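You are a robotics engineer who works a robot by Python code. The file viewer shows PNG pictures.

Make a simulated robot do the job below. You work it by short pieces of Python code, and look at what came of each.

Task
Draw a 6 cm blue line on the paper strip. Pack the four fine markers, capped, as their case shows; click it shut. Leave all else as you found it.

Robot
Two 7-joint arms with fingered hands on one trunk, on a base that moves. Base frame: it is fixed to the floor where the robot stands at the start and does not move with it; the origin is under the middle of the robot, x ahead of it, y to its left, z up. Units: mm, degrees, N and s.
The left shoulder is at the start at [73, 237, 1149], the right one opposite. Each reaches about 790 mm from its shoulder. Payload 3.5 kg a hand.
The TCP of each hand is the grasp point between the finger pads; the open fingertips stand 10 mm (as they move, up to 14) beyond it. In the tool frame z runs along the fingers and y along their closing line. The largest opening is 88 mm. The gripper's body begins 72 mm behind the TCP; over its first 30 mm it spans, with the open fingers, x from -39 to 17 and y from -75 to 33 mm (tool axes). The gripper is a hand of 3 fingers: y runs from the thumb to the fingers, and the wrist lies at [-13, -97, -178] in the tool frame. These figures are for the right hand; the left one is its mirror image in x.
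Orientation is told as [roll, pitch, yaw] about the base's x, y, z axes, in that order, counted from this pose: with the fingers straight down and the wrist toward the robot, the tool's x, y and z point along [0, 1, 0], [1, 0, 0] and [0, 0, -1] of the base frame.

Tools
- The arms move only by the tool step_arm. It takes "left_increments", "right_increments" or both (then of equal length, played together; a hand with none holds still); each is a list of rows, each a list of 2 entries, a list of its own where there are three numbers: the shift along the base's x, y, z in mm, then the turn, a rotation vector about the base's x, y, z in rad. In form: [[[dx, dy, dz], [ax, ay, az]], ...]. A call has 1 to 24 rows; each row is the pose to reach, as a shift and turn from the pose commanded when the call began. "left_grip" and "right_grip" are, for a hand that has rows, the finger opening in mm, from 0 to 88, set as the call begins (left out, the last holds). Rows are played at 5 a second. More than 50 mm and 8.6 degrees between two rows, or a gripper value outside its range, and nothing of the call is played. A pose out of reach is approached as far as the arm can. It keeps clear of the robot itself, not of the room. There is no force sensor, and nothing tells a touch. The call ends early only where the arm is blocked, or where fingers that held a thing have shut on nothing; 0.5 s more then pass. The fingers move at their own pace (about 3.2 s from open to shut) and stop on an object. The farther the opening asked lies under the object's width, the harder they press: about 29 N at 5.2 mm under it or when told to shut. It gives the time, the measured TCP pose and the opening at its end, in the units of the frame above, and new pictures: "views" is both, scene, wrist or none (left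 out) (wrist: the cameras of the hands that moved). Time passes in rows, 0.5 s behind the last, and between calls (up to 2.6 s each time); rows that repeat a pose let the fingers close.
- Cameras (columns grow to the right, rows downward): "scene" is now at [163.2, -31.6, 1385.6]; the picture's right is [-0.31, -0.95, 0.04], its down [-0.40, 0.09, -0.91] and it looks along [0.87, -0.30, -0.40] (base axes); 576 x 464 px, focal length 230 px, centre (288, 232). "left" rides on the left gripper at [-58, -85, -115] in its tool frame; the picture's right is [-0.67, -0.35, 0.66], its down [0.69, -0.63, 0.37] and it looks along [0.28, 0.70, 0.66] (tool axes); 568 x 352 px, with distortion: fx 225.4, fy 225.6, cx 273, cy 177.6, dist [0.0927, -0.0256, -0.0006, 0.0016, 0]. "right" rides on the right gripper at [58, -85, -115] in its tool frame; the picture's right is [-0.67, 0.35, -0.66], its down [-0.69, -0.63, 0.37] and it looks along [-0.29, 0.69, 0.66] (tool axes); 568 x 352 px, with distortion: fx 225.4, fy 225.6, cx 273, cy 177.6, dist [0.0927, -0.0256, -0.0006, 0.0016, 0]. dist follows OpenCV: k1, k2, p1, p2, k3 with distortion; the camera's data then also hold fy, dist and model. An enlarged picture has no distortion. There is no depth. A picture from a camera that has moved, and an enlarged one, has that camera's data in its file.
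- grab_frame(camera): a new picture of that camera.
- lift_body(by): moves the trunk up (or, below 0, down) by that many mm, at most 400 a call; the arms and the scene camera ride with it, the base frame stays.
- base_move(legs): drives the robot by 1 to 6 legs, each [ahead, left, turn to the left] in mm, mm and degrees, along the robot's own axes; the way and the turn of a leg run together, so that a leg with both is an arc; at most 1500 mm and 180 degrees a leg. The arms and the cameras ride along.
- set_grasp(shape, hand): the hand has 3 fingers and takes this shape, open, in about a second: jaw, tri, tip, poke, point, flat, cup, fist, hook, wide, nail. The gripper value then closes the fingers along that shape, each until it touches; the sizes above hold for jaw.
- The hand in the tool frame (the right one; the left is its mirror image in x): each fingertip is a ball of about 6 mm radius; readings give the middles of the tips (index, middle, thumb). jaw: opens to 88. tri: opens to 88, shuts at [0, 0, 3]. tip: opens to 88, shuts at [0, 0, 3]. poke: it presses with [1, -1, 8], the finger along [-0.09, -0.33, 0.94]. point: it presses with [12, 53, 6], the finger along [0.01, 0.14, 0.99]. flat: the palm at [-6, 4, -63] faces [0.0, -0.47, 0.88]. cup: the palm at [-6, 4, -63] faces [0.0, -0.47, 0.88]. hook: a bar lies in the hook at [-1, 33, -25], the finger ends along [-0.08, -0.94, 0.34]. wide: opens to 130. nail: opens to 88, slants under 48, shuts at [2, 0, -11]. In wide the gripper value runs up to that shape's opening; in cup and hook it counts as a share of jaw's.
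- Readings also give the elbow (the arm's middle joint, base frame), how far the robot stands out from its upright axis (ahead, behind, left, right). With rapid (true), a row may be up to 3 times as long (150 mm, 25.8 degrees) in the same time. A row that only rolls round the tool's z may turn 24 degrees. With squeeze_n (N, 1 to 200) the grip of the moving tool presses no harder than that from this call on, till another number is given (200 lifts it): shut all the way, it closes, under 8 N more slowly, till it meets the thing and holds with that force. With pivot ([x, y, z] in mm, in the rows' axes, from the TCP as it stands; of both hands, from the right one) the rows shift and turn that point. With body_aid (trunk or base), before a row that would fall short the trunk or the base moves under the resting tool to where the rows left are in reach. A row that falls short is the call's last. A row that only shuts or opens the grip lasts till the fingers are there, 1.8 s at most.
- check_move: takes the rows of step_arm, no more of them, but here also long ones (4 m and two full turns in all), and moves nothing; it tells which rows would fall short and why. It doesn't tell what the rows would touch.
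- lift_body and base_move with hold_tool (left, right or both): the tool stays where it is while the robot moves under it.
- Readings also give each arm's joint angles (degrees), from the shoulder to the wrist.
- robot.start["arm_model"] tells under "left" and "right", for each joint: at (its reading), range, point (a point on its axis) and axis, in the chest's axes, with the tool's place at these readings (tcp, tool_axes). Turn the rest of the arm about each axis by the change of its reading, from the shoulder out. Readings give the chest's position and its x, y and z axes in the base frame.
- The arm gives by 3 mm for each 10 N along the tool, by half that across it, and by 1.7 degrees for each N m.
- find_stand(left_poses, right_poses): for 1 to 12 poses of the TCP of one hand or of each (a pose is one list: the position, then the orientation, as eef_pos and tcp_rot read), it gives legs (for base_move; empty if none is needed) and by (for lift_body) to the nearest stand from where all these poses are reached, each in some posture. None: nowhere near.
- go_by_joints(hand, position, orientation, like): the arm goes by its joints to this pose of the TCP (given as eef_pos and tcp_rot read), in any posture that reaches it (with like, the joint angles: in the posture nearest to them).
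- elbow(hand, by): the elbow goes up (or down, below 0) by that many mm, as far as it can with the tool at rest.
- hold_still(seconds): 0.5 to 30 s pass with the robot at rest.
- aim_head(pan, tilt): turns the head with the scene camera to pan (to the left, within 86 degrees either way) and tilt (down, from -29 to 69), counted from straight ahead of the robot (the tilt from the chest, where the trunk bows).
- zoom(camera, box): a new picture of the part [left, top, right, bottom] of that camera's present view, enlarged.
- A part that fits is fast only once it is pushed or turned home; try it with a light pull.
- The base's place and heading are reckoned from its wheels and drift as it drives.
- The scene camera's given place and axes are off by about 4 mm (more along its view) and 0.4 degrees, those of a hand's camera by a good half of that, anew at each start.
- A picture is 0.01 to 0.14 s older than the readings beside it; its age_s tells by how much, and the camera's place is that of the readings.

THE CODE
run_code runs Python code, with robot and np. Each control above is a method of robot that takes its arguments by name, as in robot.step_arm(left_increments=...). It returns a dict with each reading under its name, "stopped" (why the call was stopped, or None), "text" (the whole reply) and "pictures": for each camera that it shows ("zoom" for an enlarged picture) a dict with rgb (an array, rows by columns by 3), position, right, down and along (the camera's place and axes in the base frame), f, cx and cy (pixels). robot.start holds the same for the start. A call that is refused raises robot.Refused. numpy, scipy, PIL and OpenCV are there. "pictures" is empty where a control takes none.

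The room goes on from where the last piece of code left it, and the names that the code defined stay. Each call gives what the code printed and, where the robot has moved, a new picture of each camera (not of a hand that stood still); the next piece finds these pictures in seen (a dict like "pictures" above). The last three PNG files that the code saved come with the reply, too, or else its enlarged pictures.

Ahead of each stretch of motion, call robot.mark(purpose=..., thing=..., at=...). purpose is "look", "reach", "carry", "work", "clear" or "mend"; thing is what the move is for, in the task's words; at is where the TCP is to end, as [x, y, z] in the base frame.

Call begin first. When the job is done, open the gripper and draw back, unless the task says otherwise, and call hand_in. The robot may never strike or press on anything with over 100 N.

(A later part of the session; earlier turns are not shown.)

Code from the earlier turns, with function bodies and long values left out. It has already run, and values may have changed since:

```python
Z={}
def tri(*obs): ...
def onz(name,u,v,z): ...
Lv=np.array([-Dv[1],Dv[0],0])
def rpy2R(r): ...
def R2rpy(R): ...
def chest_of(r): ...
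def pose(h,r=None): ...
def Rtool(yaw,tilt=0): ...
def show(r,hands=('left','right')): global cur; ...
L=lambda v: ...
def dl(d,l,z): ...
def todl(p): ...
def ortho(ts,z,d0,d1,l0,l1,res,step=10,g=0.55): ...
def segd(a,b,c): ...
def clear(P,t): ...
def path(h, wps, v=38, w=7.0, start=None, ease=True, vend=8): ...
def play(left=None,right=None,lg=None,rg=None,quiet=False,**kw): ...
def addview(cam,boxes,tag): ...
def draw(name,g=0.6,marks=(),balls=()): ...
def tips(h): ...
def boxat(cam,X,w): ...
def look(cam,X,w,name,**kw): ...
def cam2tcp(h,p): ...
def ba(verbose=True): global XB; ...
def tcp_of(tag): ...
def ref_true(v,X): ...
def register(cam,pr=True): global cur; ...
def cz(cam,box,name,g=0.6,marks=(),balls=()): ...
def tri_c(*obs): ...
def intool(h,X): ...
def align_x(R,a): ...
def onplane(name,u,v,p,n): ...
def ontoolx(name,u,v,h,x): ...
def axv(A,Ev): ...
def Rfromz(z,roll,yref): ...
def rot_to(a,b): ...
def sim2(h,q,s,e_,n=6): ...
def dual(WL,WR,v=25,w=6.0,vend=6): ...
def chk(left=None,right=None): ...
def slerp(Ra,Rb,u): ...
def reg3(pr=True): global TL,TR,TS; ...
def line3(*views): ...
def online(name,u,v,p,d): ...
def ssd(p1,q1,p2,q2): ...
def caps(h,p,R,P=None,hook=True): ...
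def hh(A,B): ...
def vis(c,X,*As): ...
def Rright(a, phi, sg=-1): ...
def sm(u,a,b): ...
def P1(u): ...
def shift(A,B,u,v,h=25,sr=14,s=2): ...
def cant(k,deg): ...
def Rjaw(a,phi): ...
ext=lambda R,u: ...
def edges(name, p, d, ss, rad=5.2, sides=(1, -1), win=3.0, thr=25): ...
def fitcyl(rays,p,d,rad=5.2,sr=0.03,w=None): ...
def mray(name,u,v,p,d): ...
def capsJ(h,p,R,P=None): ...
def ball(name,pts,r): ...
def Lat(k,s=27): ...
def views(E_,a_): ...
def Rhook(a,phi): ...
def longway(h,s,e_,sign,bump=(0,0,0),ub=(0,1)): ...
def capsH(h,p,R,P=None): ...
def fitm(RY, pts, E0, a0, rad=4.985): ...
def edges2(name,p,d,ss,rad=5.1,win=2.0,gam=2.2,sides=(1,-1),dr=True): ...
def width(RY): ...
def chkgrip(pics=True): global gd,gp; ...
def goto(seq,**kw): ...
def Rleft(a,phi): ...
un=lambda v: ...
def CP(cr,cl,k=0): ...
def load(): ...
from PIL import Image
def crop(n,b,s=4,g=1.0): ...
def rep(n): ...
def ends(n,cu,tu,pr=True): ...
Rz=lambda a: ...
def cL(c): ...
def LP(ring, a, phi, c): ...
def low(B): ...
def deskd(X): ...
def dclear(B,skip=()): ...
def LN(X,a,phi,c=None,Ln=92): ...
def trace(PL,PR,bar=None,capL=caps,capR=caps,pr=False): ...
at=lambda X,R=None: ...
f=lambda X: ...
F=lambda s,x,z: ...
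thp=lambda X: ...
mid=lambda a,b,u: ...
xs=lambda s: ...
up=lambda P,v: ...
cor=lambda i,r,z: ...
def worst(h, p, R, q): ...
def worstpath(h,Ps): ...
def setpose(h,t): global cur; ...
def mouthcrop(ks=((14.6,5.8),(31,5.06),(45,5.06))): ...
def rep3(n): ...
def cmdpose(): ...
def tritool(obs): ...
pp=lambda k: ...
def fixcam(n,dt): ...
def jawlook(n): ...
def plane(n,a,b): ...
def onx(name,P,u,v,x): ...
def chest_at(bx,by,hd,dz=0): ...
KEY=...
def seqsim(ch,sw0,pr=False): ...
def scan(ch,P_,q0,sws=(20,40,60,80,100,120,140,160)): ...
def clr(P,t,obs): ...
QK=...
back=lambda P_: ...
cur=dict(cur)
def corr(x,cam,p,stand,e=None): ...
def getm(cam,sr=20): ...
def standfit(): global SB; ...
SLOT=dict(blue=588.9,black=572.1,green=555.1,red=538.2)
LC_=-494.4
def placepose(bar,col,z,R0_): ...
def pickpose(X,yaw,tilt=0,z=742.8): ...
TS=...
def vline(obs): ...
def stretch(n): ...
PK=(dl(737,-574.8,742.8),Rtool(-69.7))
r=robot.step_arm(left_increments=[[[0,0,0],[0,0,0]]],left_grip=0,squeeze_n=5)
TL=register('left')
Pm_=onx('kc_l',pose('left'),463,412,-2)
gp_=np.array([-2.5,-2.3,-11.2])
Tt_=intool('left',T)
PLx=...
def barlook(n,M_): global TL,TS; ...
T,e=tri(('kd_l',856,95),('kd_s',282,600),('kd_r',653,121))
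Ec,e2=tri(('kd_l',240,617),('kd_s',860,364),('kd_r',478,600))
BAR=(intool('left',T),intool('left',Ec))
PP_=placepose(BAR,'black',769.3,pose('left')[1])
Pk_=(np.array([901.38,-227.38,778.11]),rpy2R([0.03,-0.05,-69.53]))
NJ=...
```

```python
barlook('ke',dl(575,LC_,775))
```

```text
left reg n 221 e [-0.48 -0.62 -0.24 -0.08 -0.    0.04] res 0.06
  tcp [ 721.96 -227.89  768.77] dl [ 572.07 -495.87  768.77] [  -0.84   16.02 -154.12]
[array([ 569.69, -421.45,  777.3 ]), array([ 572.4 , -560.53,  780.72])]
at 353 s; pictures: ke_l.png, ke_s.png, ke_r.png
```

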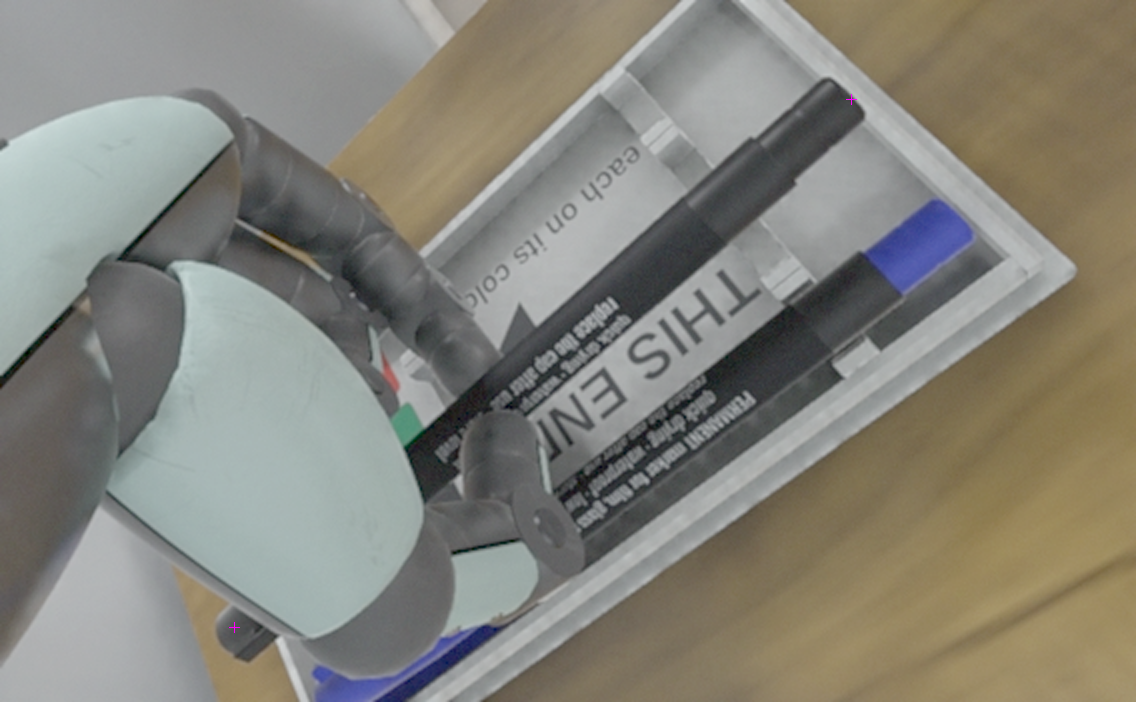

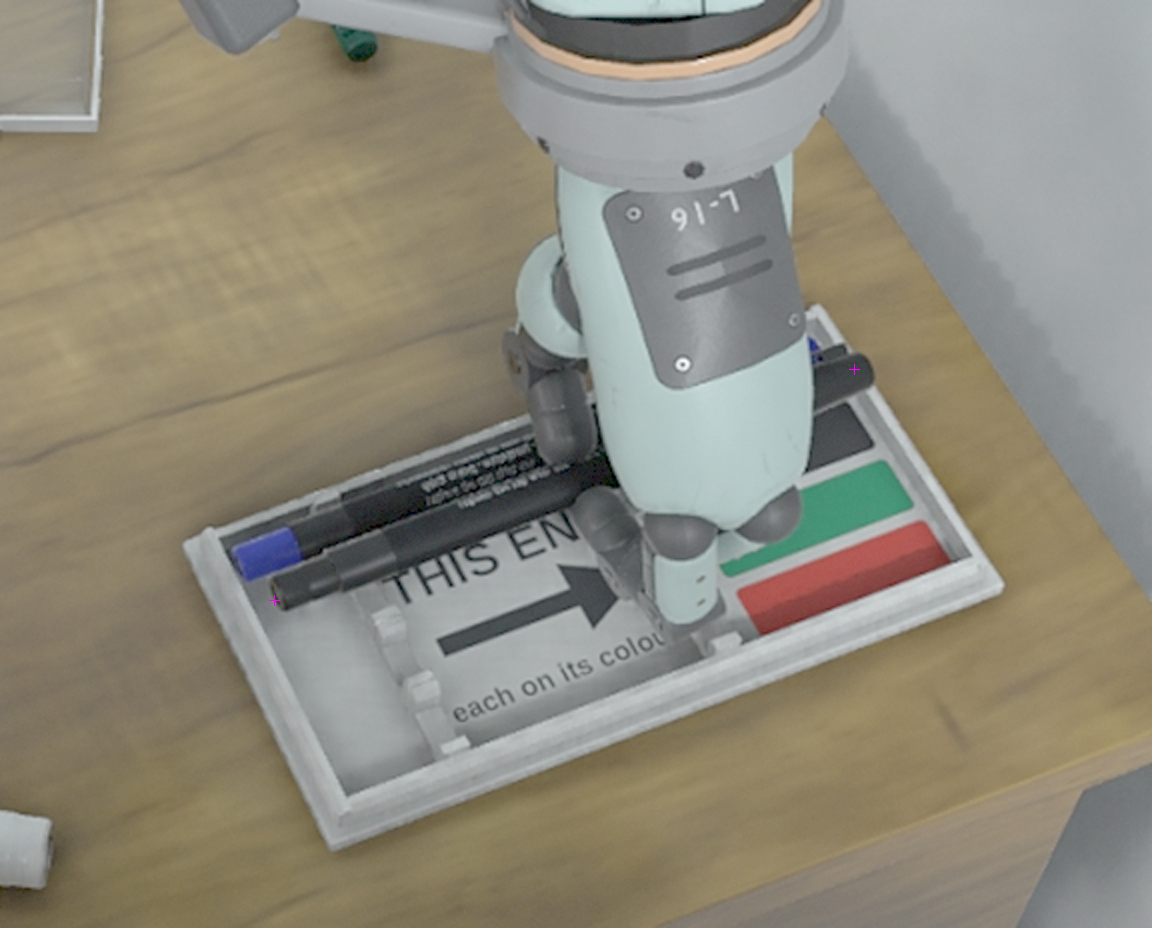

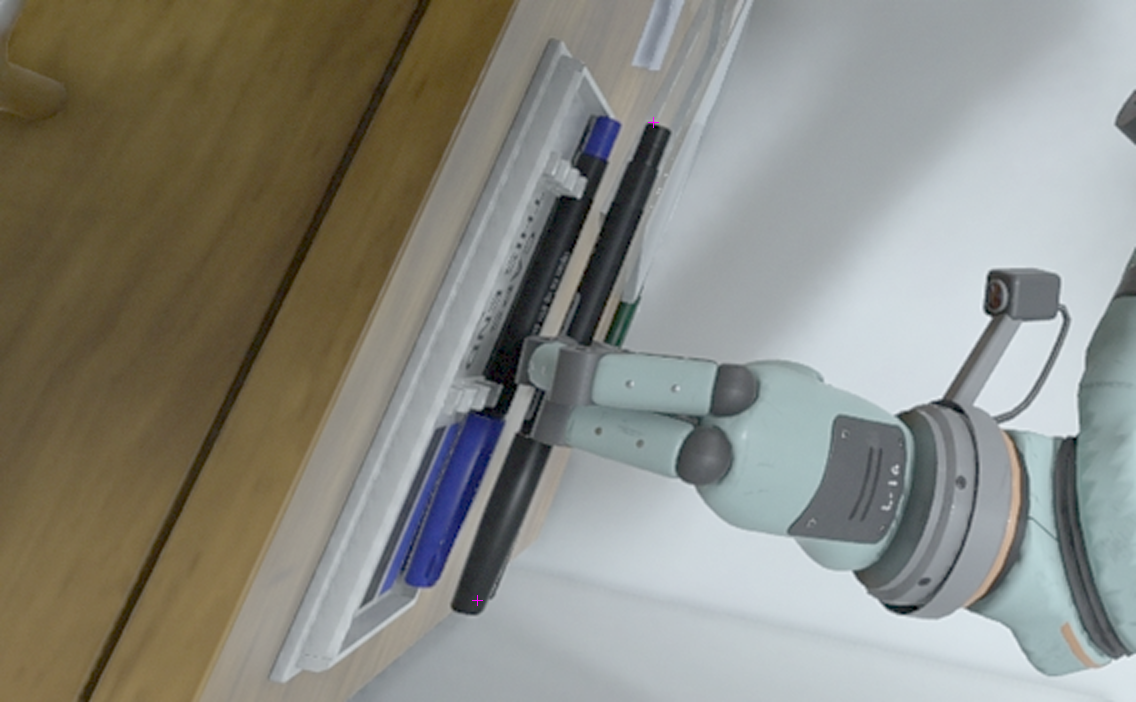

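```python
BAR=(intool('left',dl(570.2,-422.2,778.3)),intool('left',dl(571.9,-564,779.8)))
def setdown(col,z,n,lg=21):
    global PP_
    PP_=placepose(BAR,col,z,pose('left')[1]);print(todl(PP_[0])-todl(pose('left')[0]),R2rpy(PP_[1]))
    play(left=[up(mid(pose('left'),PP_,0.7),(0,0,2)),up(PP_,(0,0,1.5)),PP_])
    robot.mark(purpose='clear',thing=col+' marker',at=L(PP_[0]))
    r=robot.step_arm(left_increments=[[[0,0,0],[0,0,0]]],left_grip=lg,squeeze_n=200);show(r,['left'])
    M_=dl(565,LC_,770)
    cz('left',[150,90,470,288],n+'_l',g=0.45);look('scene',M_,80,n+'_s',g=0.45);look('right',M_,230,n+'_r',g=0.5)
setdown('black',769.3,'kf')
```

```text
[ 1.03 -1.2  -9.78] [  -1.47   16.04 -154.62]
t 356.2 stopped: None
  left [724.8, -228.5, 759.7] [-1.5, 16.0, -154.7] w 4.2 q [37.2, 52.6, -52.7, 85.7, 106.4, -82.7, -56.5] elb [703.7, 42.3, 1055.2] l -241 sw 81 tips [[-3.5, 6.6, -10.0], [6.7, -2.6, -48.5], [-1.8, -11.3, -11.8]]
  chest [242.2, -129.7, 1206.7] [0.7051, -0.7045, -0.0809] base [245.5, -137.2, -44.9] [500.0, 250.0, 520.0, 413.0]
["left joints allow a turn about the tool's z of: [190.0, -180.0]"]
t 357.7 stopped: None
  left [724.8, -228.5, 759.8] [-1.4, 16.0, -154.8] w 21.0 q [37.2, 52.6, -52.7, 85.7, 106.4, -82.7, -56.5] elb [703.7, 42.3, 1055.2] l -241 sw 81 tips [[-2.1, 16.1, -10.6], [6.5, -3.0, -39.6], [-1.5, -16.9, -11.3]]
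  chest [242.2, -129.7, 1206.7] [0.7051, -0.7045, -0.0809] base [245.5, -137.2, -44.9] [500.0, 250.0, 520.0, 413.0]
["left joints allow a turn about the tool's z of: [190.0, -180.0]"]
at 359 s; pictures: scene, left, kf_l.png, kf_s.png, kf_r.png
```

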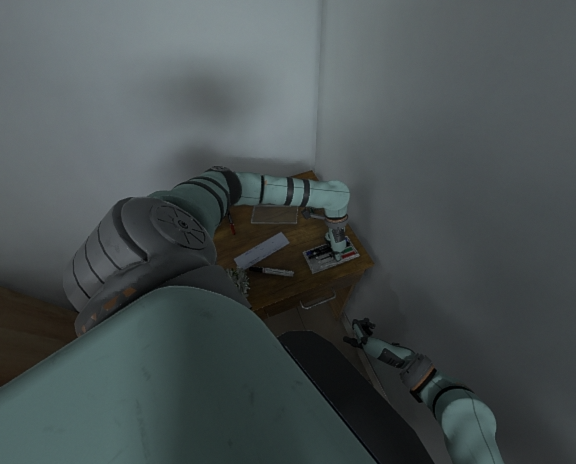

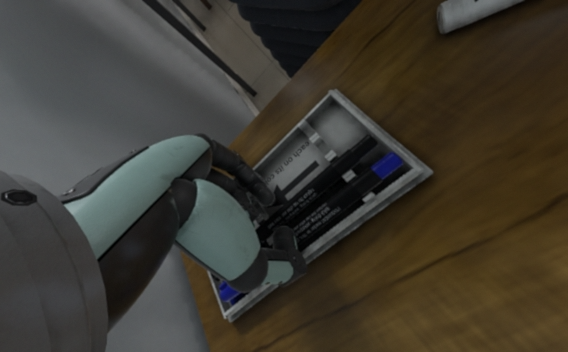

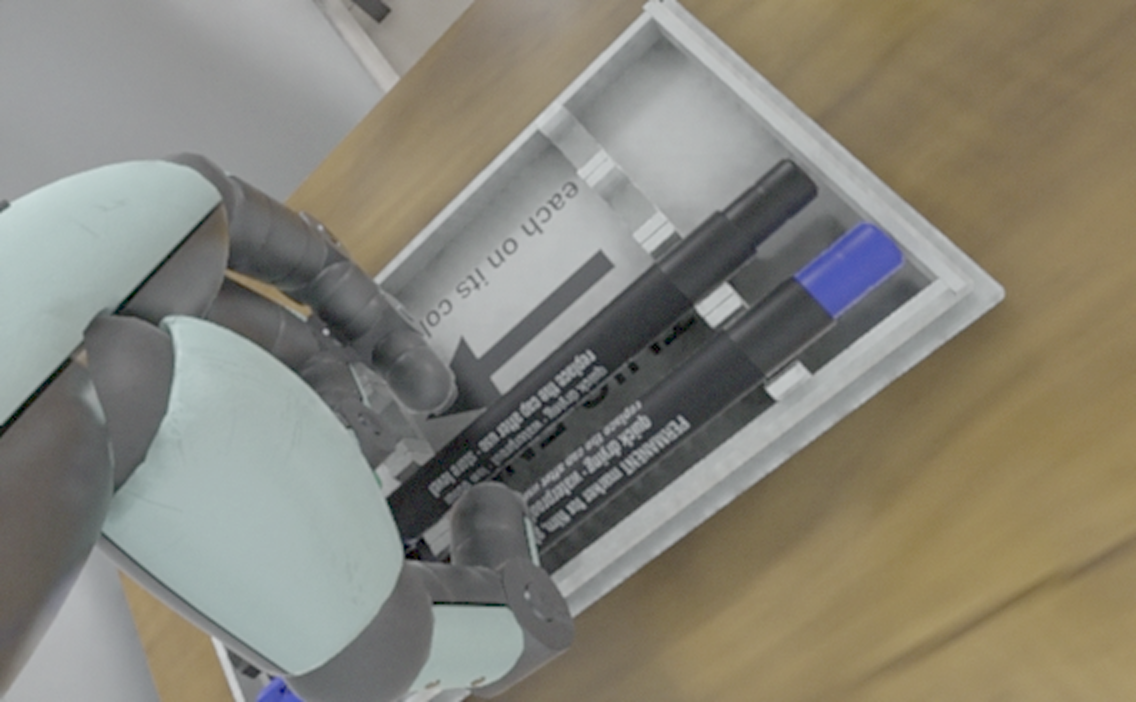

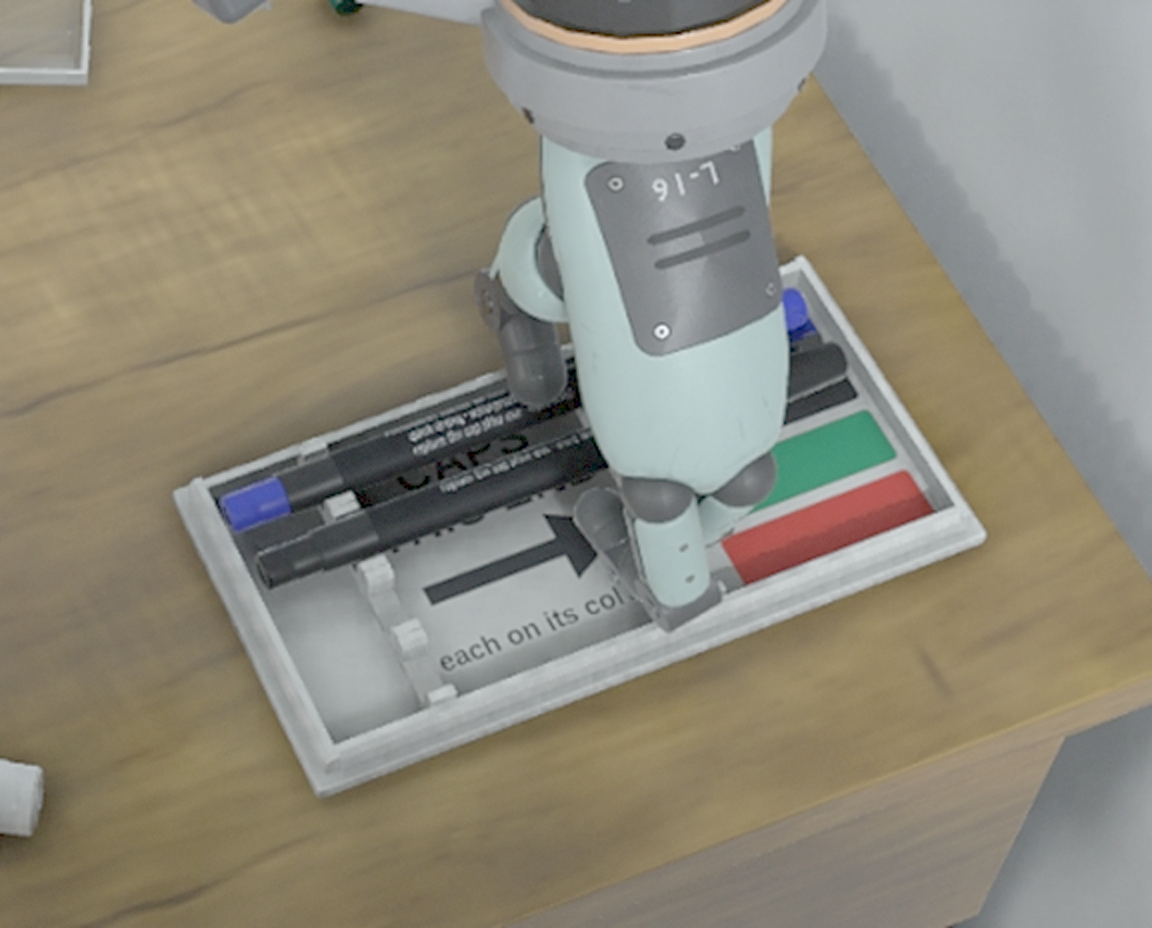

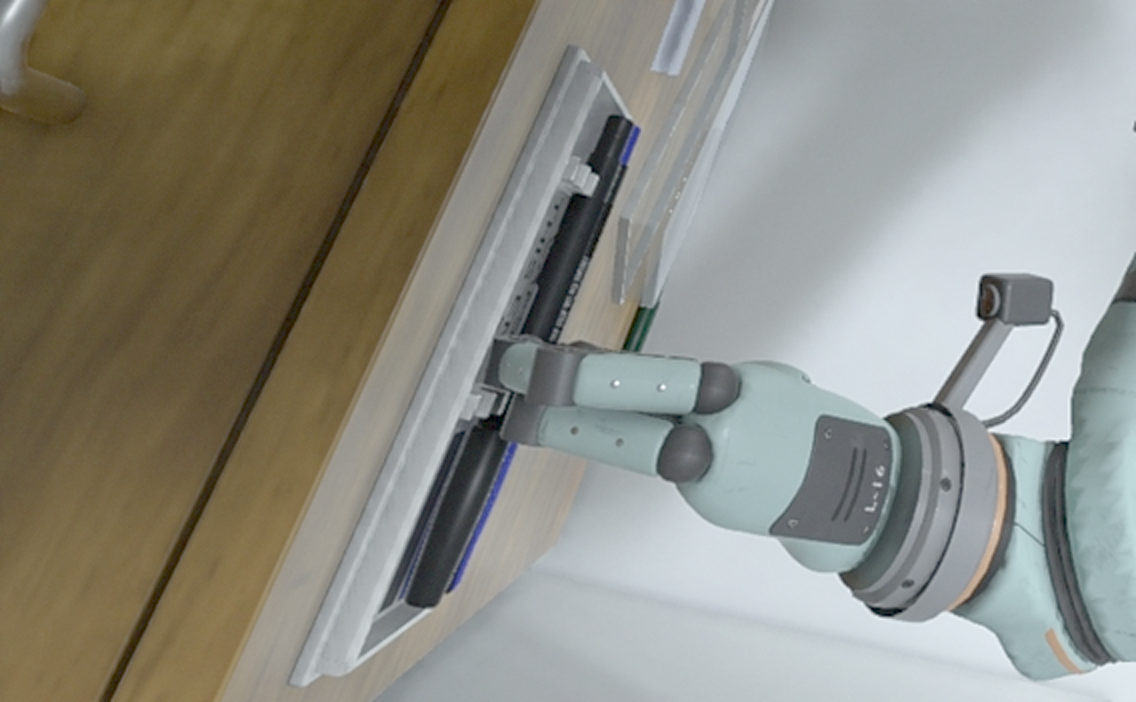

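```python
Image.fromarray(ortho([Z['red_l1'],Z['tidy_l1']],755,930,740,-110,-270,0.2)).save('o1.png');draw('tidy_l1',0.5)
ch=chest_of(cur)
for roll in (-20,-10,0,10,20):
    print(roll,scan(ch,(KEY['rpick'][0],rpy2R([roll,0,114])),[12,58,-19,65,89,-125,-165],sws=(40,60,80,100,120)))
for roll in (-20,-10,0,10,20):
    print('g',roll,scan(ch,(KEY['gpl'][0],rpy2R([roll,0,23.4])),QK['gpl'],sws=(40,60,80,100,120)))
print(todl(rpy2R([10,0,23.4])@[13,-97,-178]))
```

```text
-20 [(40, 3, 40, -131, -168), (60, 16, 58, -130, -155), (80, 24, 71, -123, -147), (100, 28, 80, -111, -143), (120, 30, 87, -96, -141)]
-10 [(40, 0, 51, -137, -171), (60, 10, 68, -133, -161), (80, 15, 80, -123, -156), (100, 17, 89, -110, -154), (120, 16, 96, -95, -155)]
0 [(40, -2, 60, -142, -174), (60, 4, 76, -136, -167), (80, 6, 88, -125, -165), (100, 5, 97, -112, -166), (120, 3, 106, -97, -168)]
10 [(40, -7, 67, -145, -179), (60, -3, 83, -138, -175), (80, -2, 95, -127, -174), (100, -5, 105, -115, -177), (120, -9, 116, -101, -181)]
20 [(40, -17, 68, -143, -189), (60, -14, 85, -137, -186), (80, -15, 99, -129, -187), (100, -17, 112, -119, -189), (120, -22, 125, -109, -194)]
g -20 [(40, 18, 19, -109, 153), (60, 0, 33, -114, 172), (80, -17, 44, -113, 189), (100, -32, 51, -108, 204), (120, -44, 56, -99, 216)]
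g -10 [(40, 17, 32, -123, 154), (60, 0, 47, -124, 172), (80, -14, 57, -119, 186), (100, -24, 64, -110, 196), (120, -32, 67, -97, 204)]
g 0 [(40, 14, 45, -136, 157), (60, -1, 61, -135, 173), (80, -11, 70, -126, 183), (100, -17, 75, -112, 189), (120, -21, 79, -96, 193)]
g 10 [(40, 9, 58, -150, 162), (60, -3, 74, -145, 175), (80, -8, 82, -133, 180), (100, -10, 87, -116, 182), (120, -11, 90, -98, 183)]
g 20 [(40, -3, 76, -167, 172), (60, -7, 88, -157, 179), (80, -6, 93, -140, 178), (100, -4, 97, -121, 176), (120, -1, 101, -103, 173)]
[-97.   -18.11 177.55]
at 359 s; pictures: o1.png, tidy_l1.png
```

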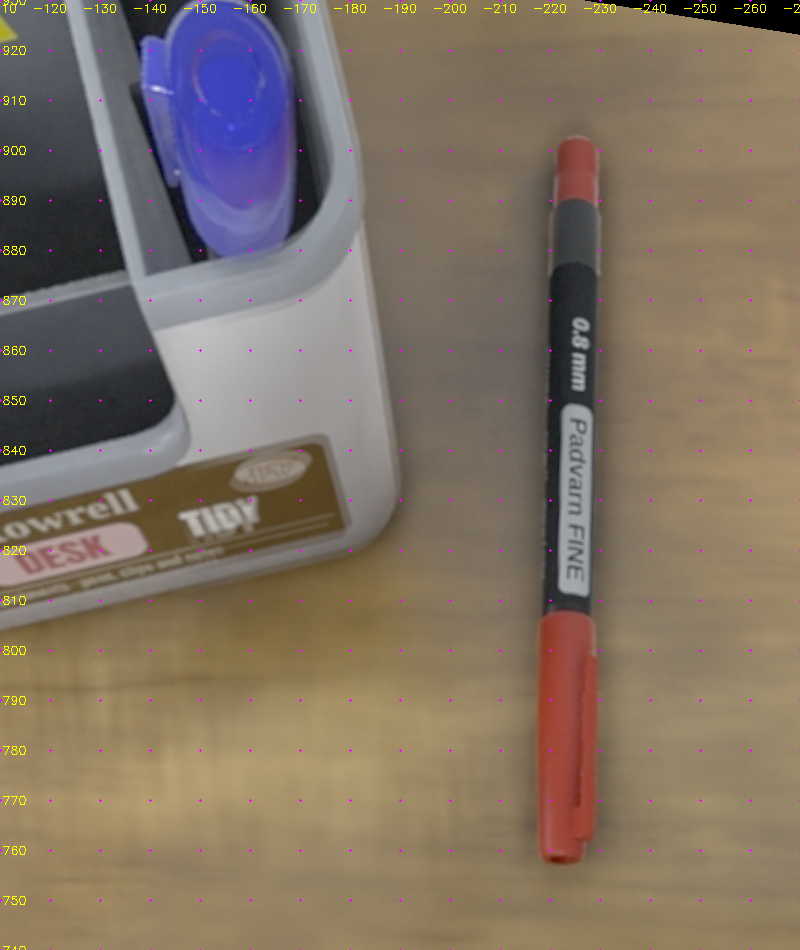

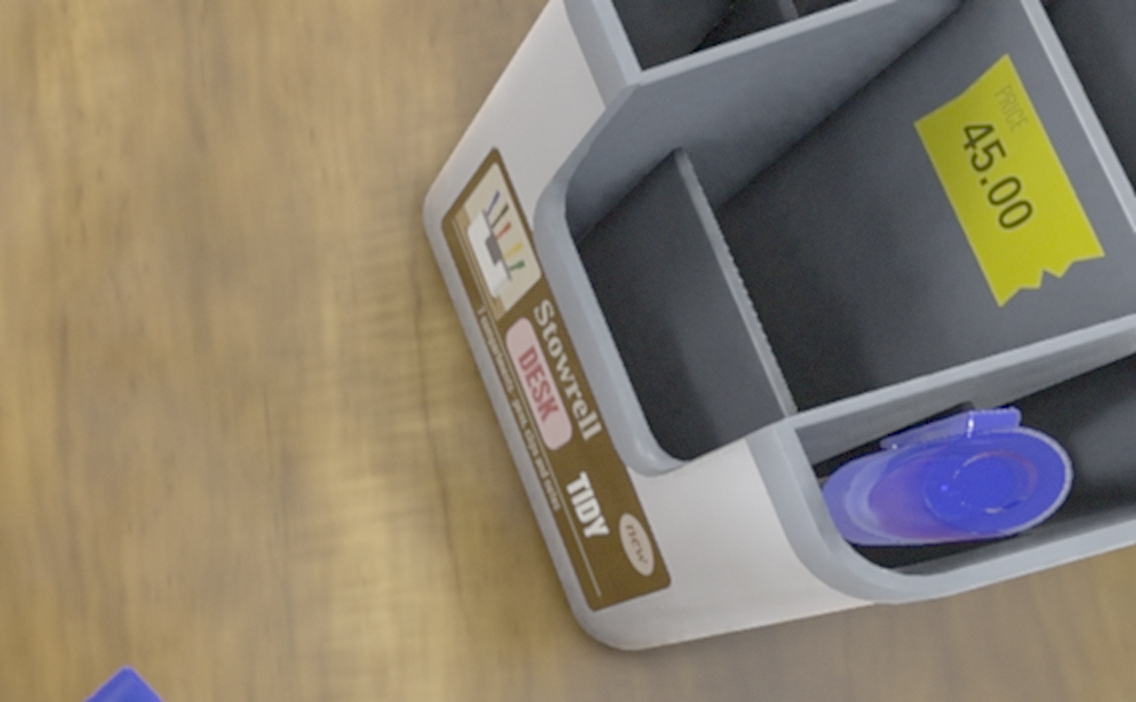

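```python
X,e=tri(('tidy_l1',748,436),('td_l',225,72),('td_r',810,291));print(todl(X),e)
X2,e=tri(('tidy_l1',997,487),('td_s',253,372),('td_r',1012,430));print('pen top',todl(X2),e)
Image.fromarray(np.hstack([ortho([Z['tidy_l1']],X[2],890,780,-130,-230,0.2),ortho([Z['red_l1'],Z['tidy_l1']],751,890,780,-130,-230,0.2)])).save('o1.png')
```

```text
[ 812.88 -162.51  831.68] [0.88 1.36 0.95]
pen top [ 806.51 -184.79  877.62] [1.36 0.59 0.84]
at 359 s; pictures: o1.png
```

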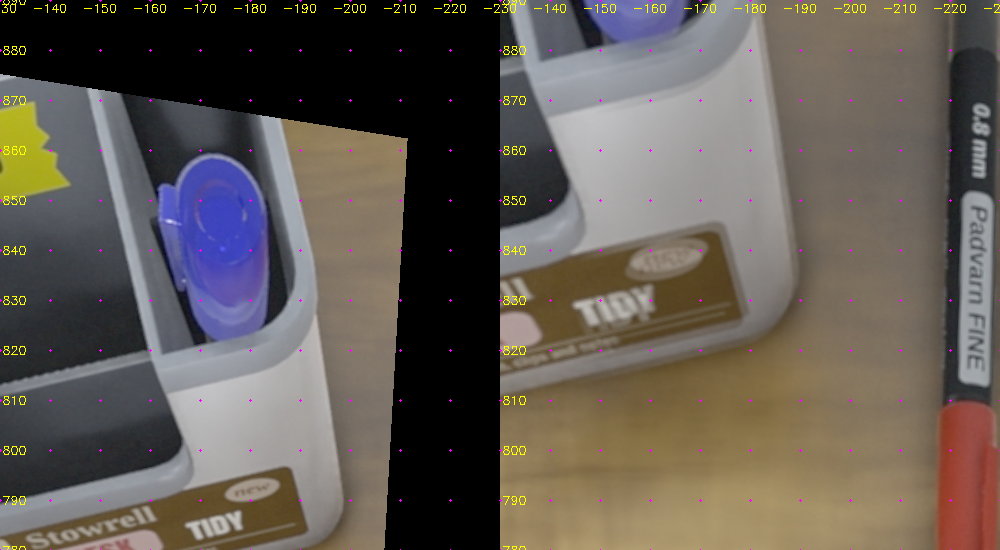

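```python
def tidyd(X):
    d,l,z=todl(X);u=np.clip((z-750)/82,0,1);c=np.array([833-2*u,-178-2*u]);r=12+1.5*u
    a=np.radians(13.5);e1=np.array([np.cos(a),np.sin(a)]);e2=np.array([-np.sin(a),np.cos(a)]);w=np.array([d,l])-c
    h=np.hypot(max(-w@e1,w@e1-60,0),max(-w@e2,w@e2-105,0))-r
    return min(np.hypot(max(h,0),max(z-833,0)) if z>833 else h,segd(dl(830,-176,832),dl(808,-184,874),np.array(X))-8)
def nailpts(op=22):
    k=(op-22)/2
    o=[((x,42+0.8*k,-32),7) for x in (-9,-5,0)]+[((x,30+k,-14.7),7) for x in (-7,-1)]+[((-5,21,-68.5),9.5),((-5,32,-50),8),((-2,17+k,-11),6.5),((-5,5,-80),14),((0,-20,-92),18),((13,-44,-106),38)]
    return o
def tcl(P_,op=22):return min(tidyd(P_[0]+P_[1]@np.array(c))-r for c,r in nailpts(op))
RC0,RT0=dl(758.8,-222.2,755.4),dl(901.5,-225.8,754.7);ra=un(RT0-RC0)
for s in (55,60,65,70):
    print(s,[(yaw,round(tcl((np.r_[(RC0+ra*s)[:2],743]-Rtool(yaw)@[-2,0.5,0],Rtool(yaw))),1)) for yaw in (112,120,128,136,144,150)])
```

```text
55 [(112, np.float64(-8.2)), (120, np.float64(-2.8)), (128, np.float64(2.9)), (136, np.float64(8.8)), (144, np.float64(13.1)), (150, np.float64(15.0))]
60 [(112, np.float64(-12.7)), (120, np.float64(-7.6)), (128, np.float64(-1.9)), (136, np.float64(4.0)), (144, np.float64(9.8)), (150, np.float64(11.8))]
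65 [(112, np.float64(-15.5)), (120, np.float64(-12.3)), (128, np.float64(-6.7)), (136, np.float64(-0.9)), (144, np.float64(5.0)), (150, np.float64(8.8))]
70 [(112, np.float64(-15.5)), (120, np.float64(-15.8)), (128, np.float64(-11.4)), (136, np.float64(-5.7)), (144, np.float64(0.2)), (150, np.float64(4.6))]
at 359 s; pictures: none, as the robot has not moved
```

```python
Rr_=Rtool(144);PKr=(np.r_[(RC0+ra*62.5)[:2],743.2]-Rr_@[-2,0.3,0],Rr_);print(todl(PKr[0]),tcl(PKr))
setpose('left',PP_[0]);P0=pose('left')
PLx=path('left',[up(P0,(0,0,22)),(dl(620,-440,800),Rtool(-168,11)),(dl(750,-290,795),Rtool(-203,2)),up(PKr,dl(-12,-12,26))],v=40,w=8,vend=8)
trace(PLx,[],capL=capsJ,capR=capsH);worstpath('left',PLx[::2]);print(min(tcl(p) for p in PLx))
```

```text
[ 819.71 -225.05  743.2 ] 7.451853046505853
13 rows; min [mL mR flowers hh bar deskL deskR elbR sw] [30.0, 34.0, 45.0, 177.0, 0.0, 1.0, 174.0, -408.0, 81.0] end [  20.   72.  -44.   63.  124. -116. -142.] [   7.   24.  -46.  110.  101.  -43. -127.]
left [(81, 53, -83, (6, 21)), (86, 61, -87, (11, 26)), (93, 68, -95, (49, 45)), (99, 72, -103, (72, 51)), (104, 75, -111, (75, 68)), (106, 73, -115, (62, 70)), (106, 71, -115, (45, 58))]
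21.424414173941877
at 359 s; pictures: none, as the robot has not moved
```

```python
if chk(PLx):
    robot.mark(purpose='reach',thing='red marker',at=L(PKr[0]))
    play(left=PLx,lg=23);TL=register('left');TS=register('scene')
    cz('left',[150,110,450,296],'ra_l',g=0.45);look('scene',PKr[0]+[0,0,50],80,'ra_s',g=0.45);look('right',PKr[0]+[0,0,60],110,'ra_r',g=0.5);look('scene',dl(565,LC_,770),80,'cs2_s',g=0.45);draw('ra_l',0.45);draw('ra_s',0.45);draw('ra_r',0.5)
```

```text
['every row is in reach']
t 364.2 stopped: None
  left [837.8, 101.0, 769.8] [0.0, 0.1, 144.3] w 22.3 q [20.5, 71.5, -43.6, 62.6, 123.8, -116.3, -142.6] elb [692.9, 146.1, 1103.3] l -141 sw 105 tips [[-1.7, 17.0, -10.1], [6.5, -3.0, -39.6], [-1.1, -18.0, -11.5]]
  chest [242.0, -128.3, 1207.9] [0.7051, -0.7045, -0.0805] base [245.5, -137.2, -44.9] [407.0, 250.0, 680.0, 413.0]
["left joints allow a turn about the tool's z of: [50.0, -210.0]"]
left reg n 82 e [-0.39  0.62  0.46 -0.    0.   -0.  ] res 0.05
  tcp [837.08 102.31 768.7 ] dl [ 808.86 -238.55  768.7 ] [  0.13  -0.   144.35]
scene reg n 1887 e [ 0.38 -1.16  0.28  0.01 -0.01 -0.02] res 0.04
at 369 s; pictures: scene, left, ra_l.png, ra_s.png, ra_r.png
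```

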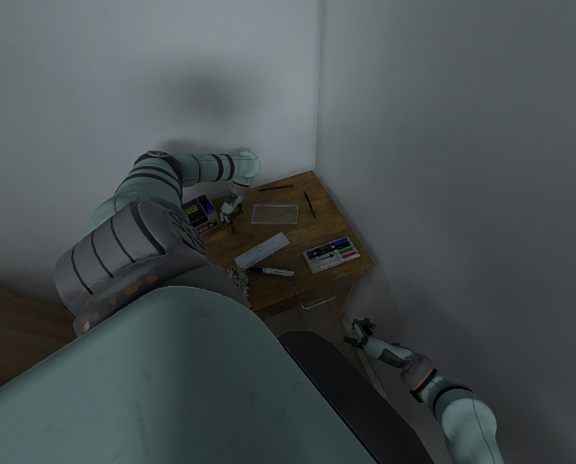

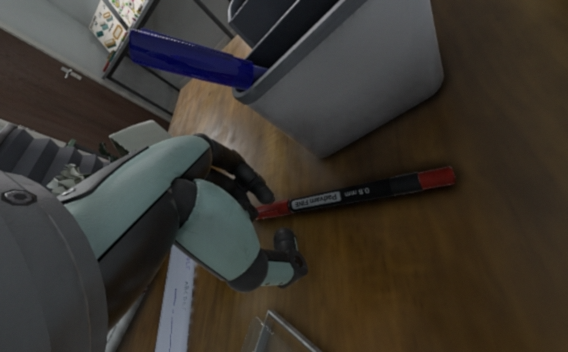

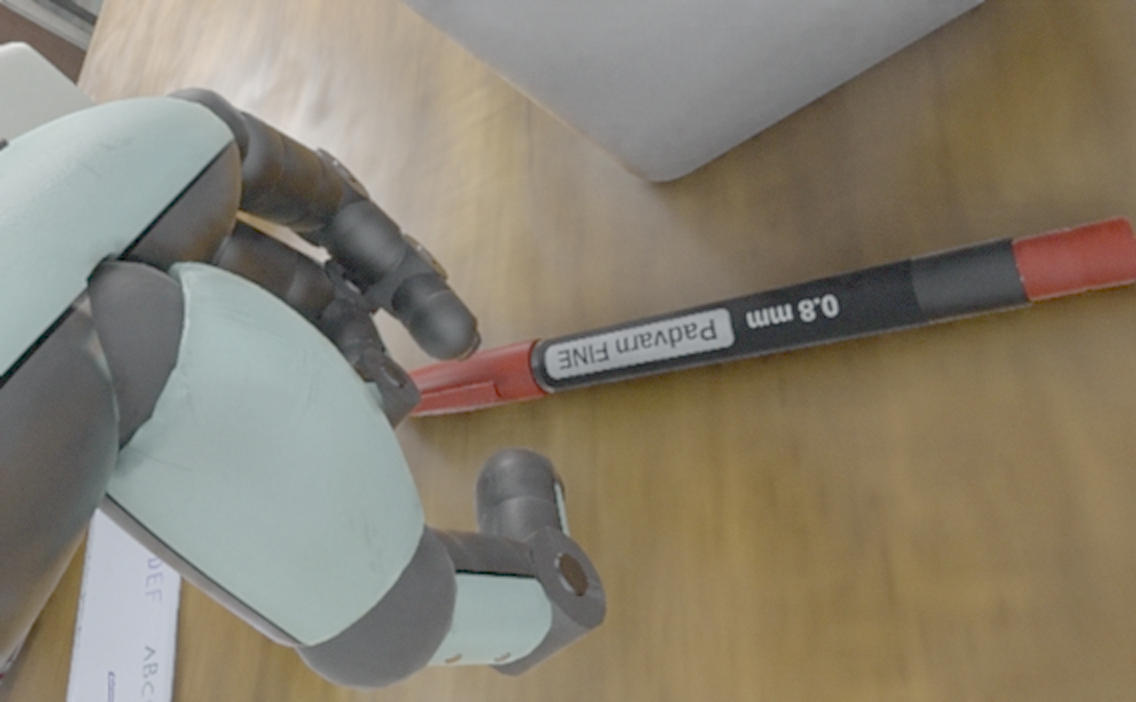

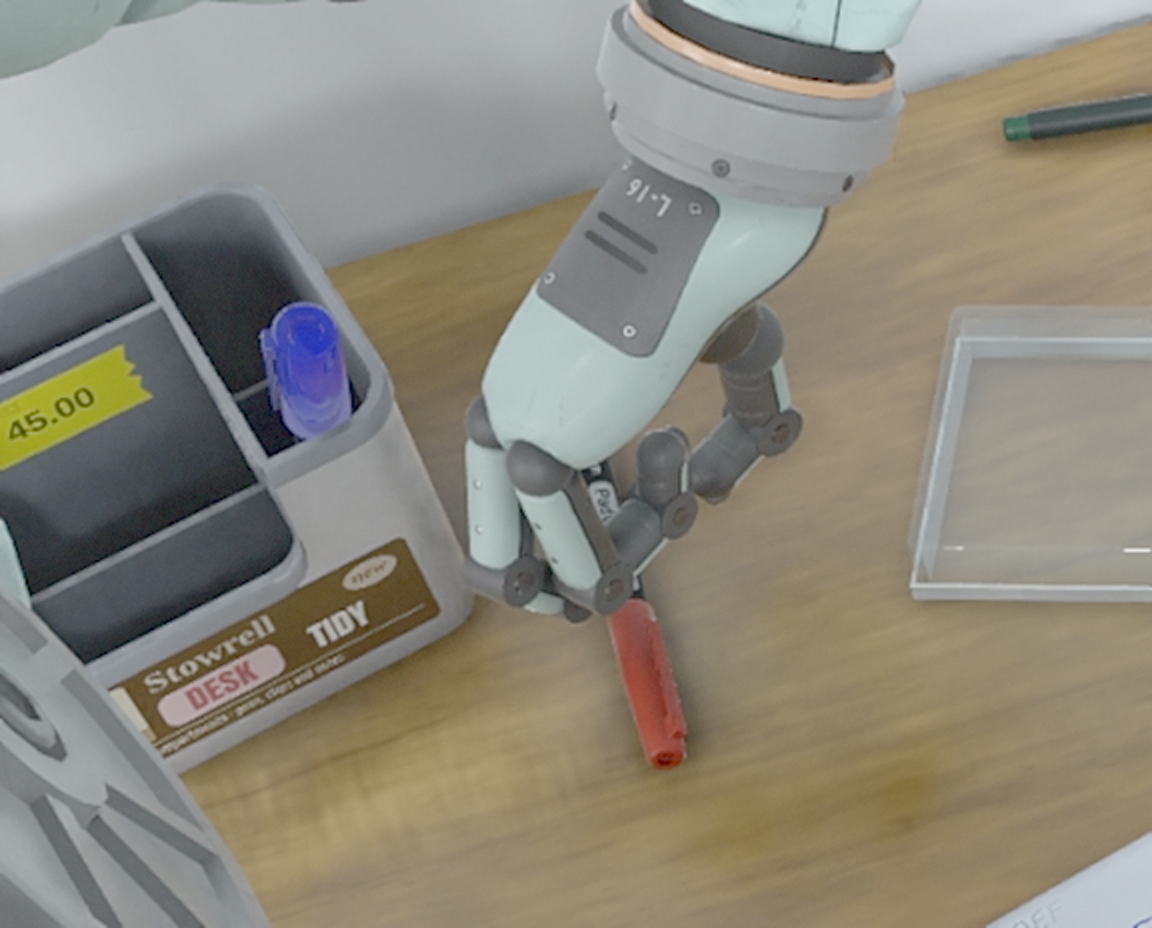

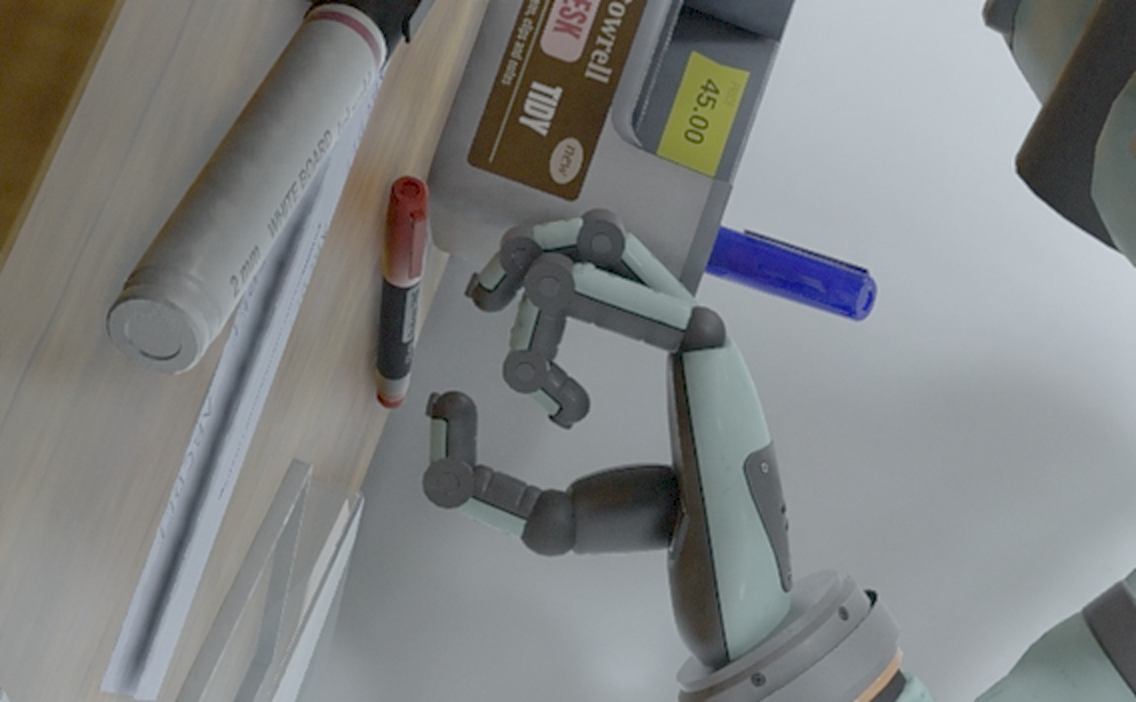

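```python
print(intool('left',tri(('ra_r',601,241),('ra_s',524,582))[0]),intool('left',tri(('ra_r',447,482),('ra_s',781,433))[0]))
print([todl(onz('ra_l',u,v,754.9)) for u,v in ((548,365),(917,291))])
PKr=(np.r_[(RC0+ra*64)[:2],743.2]-Rr_@[-1.5,-0.4,0],Rr_)
PLx=[up(PKr,dl(-6,-5,24)),up(PKr,dl(-2,0,20)),up(PKr,dl(-1,0,13)),up(PKr,(0,0,6)),up(PKr,(0,0,2)),PKr];print([round(tcl(p),1) for p in PLx])
play(left=PLx);TL=register('left')
cz('left',[200,110,500,296],'rb_l',g=0.45);look('right',PKr[0]+[0,0,30],80,'rb_r',g=0.5);look('scene',PKr[0]+[0,0,30],80,'rb_s',g=0.45);print([todl(t) for t in tips('left')])
```

```text
[  4.34  40.49 -34.01] [  7.32 -35.5  -15.81]
[array([ 805.91, -223.93,  754.9 ]), array([ 873.51, -225.68,  754.9 ])]
[np.float64(11.7), np.float64(6.7), np.float64(6.1), np.float64(5.4), np.float64(5.6), np.float64(5.7)]
t 372.8 stopped: None
  left [842.1, 122.0, 745.1] [-0.1, 0.1, 143.8] w 23.3 q [20.5, 67.2, -43.0, 53.7, 118.7, -113.6, -150.1] elb [687.1, 135.6, 1083.3] l -148 sw 104 tips [[-2.0, 16.9, -11.1], [6.5, -3.0, -39.6], [-1.1, -18.0, -11.5]]
  chest [239.3, -129.0, 1207.9] [0.7051, -0.7046, -0.0801] base [245.5, -137.2, -44.9] [398.0, 250.0, 696.0, 414.0]
["left joints allow a turn about the tool's z of: [40.0, -210.0]"]
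left reg n 25 e [-0.28 -0.31  0.27 -0.01  0.01  0.01] res 0.08
  tcp [841.82 121.56 744.33] dl [ 820.86 -222.76  744.33] [ -0.05  -0.01 143.82]
[array([ 814.02, -207.19,  755.44]), array([ 816.75, -228.67,  783.93]), array([ 830.91, -237.74,  755.83])]
at 375 s; pictures: scene, left, rb_l.png, rb_r.png, rb_s.png
```

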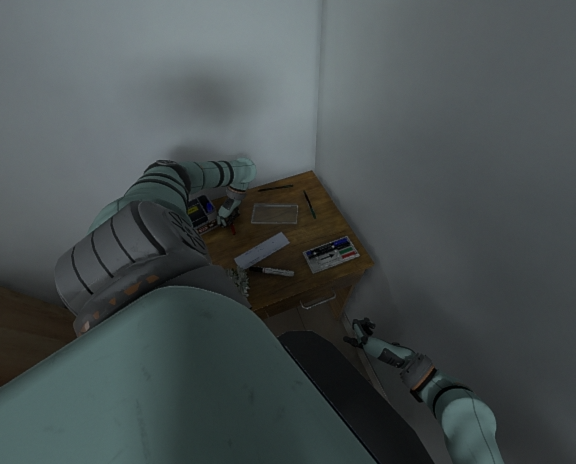

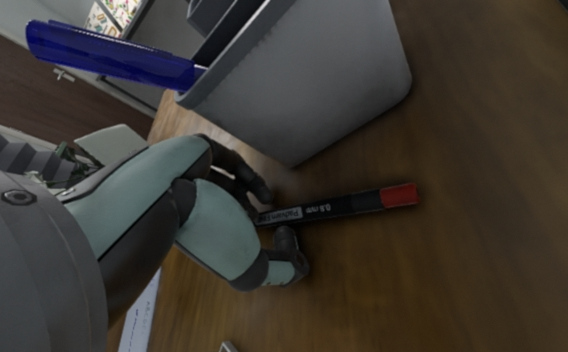

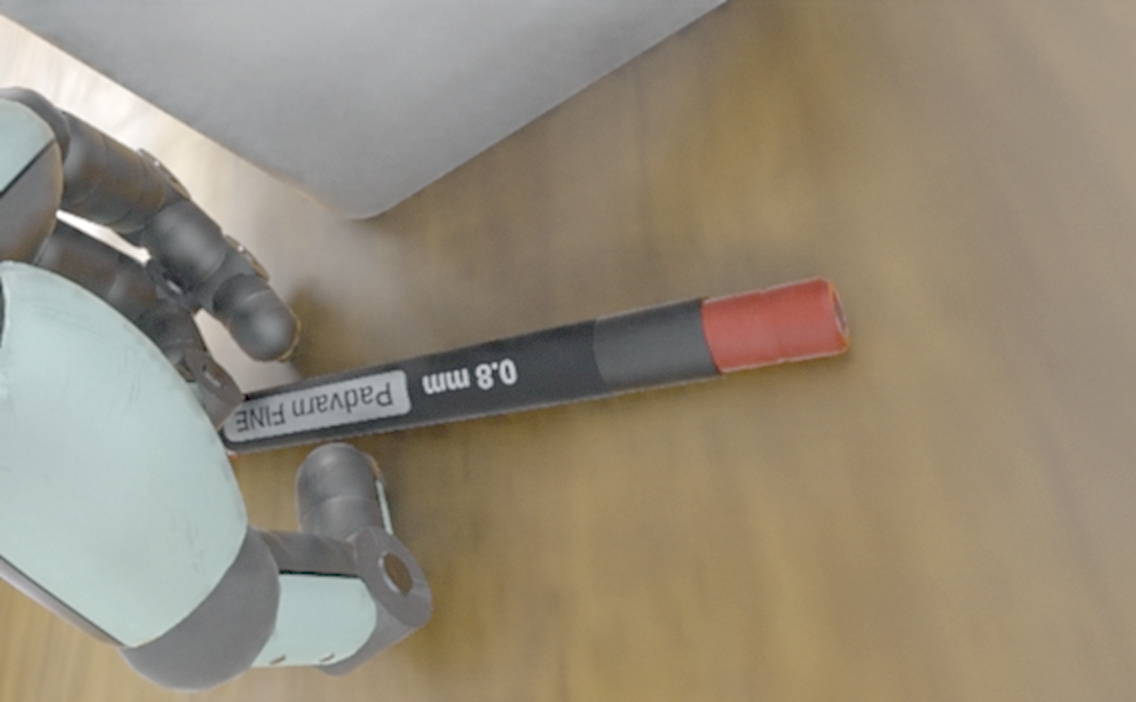

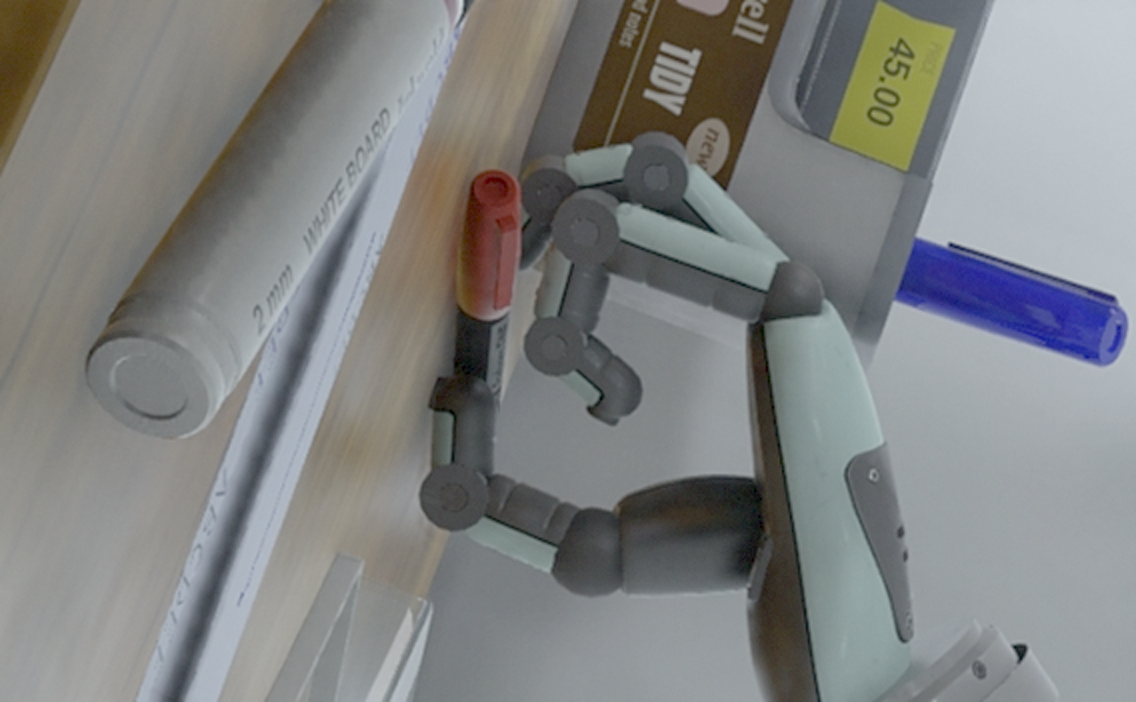

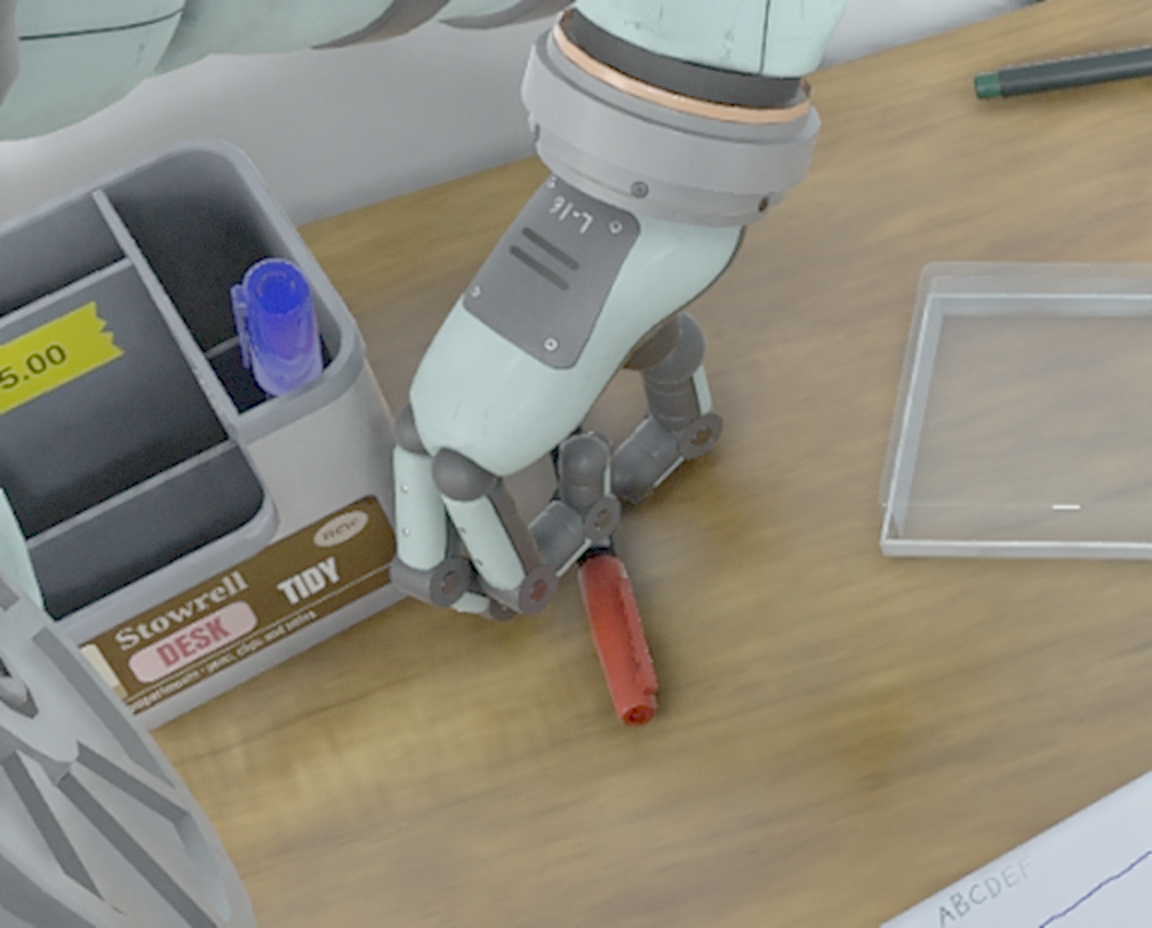

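```python
r=robot.step_arm(left_increments=[[[0,0,0],[0,0,0]]],left_grip=0,squeeze_n=5);show(r,['left'])
cz('left',[200,110,500,296],'rc_l',g=0.45);look('right',PKr[0]+[0,0,30],80,'rc_r',g=0.5);look('scene',PKr[0]+[0,0,30],80,'rc_s',g=0.45);
```

```text
t 378.5 stopped: None
  left [842.9, 120.2, 744.9] [-0.5, 0.2, 143.8] w 7.6 q [20.5, 67.3, -43.1, 54.0, 118.2, -113.3, -149.8] elb [687.1, 135.6, 1083.3] l -148 sw 104 tips [[-2.8, 6.8, -11.8], [7.5, -3.2, -43.8], [-2.0, -11.0, -12.1]]
  chest [239.6, -128.4, 1208.2] [0.7051, -0.7046, -0.0799] base [245.5, -137.2, -44.9] [398.0, 250.0, 695.0, 413.0]
["left joints allow a turn about the tool's z of: [40.0, -210.0]"]
at 380 s; pictures: scene, left, rc_l.png, rc_r.png, rc_s.png
```

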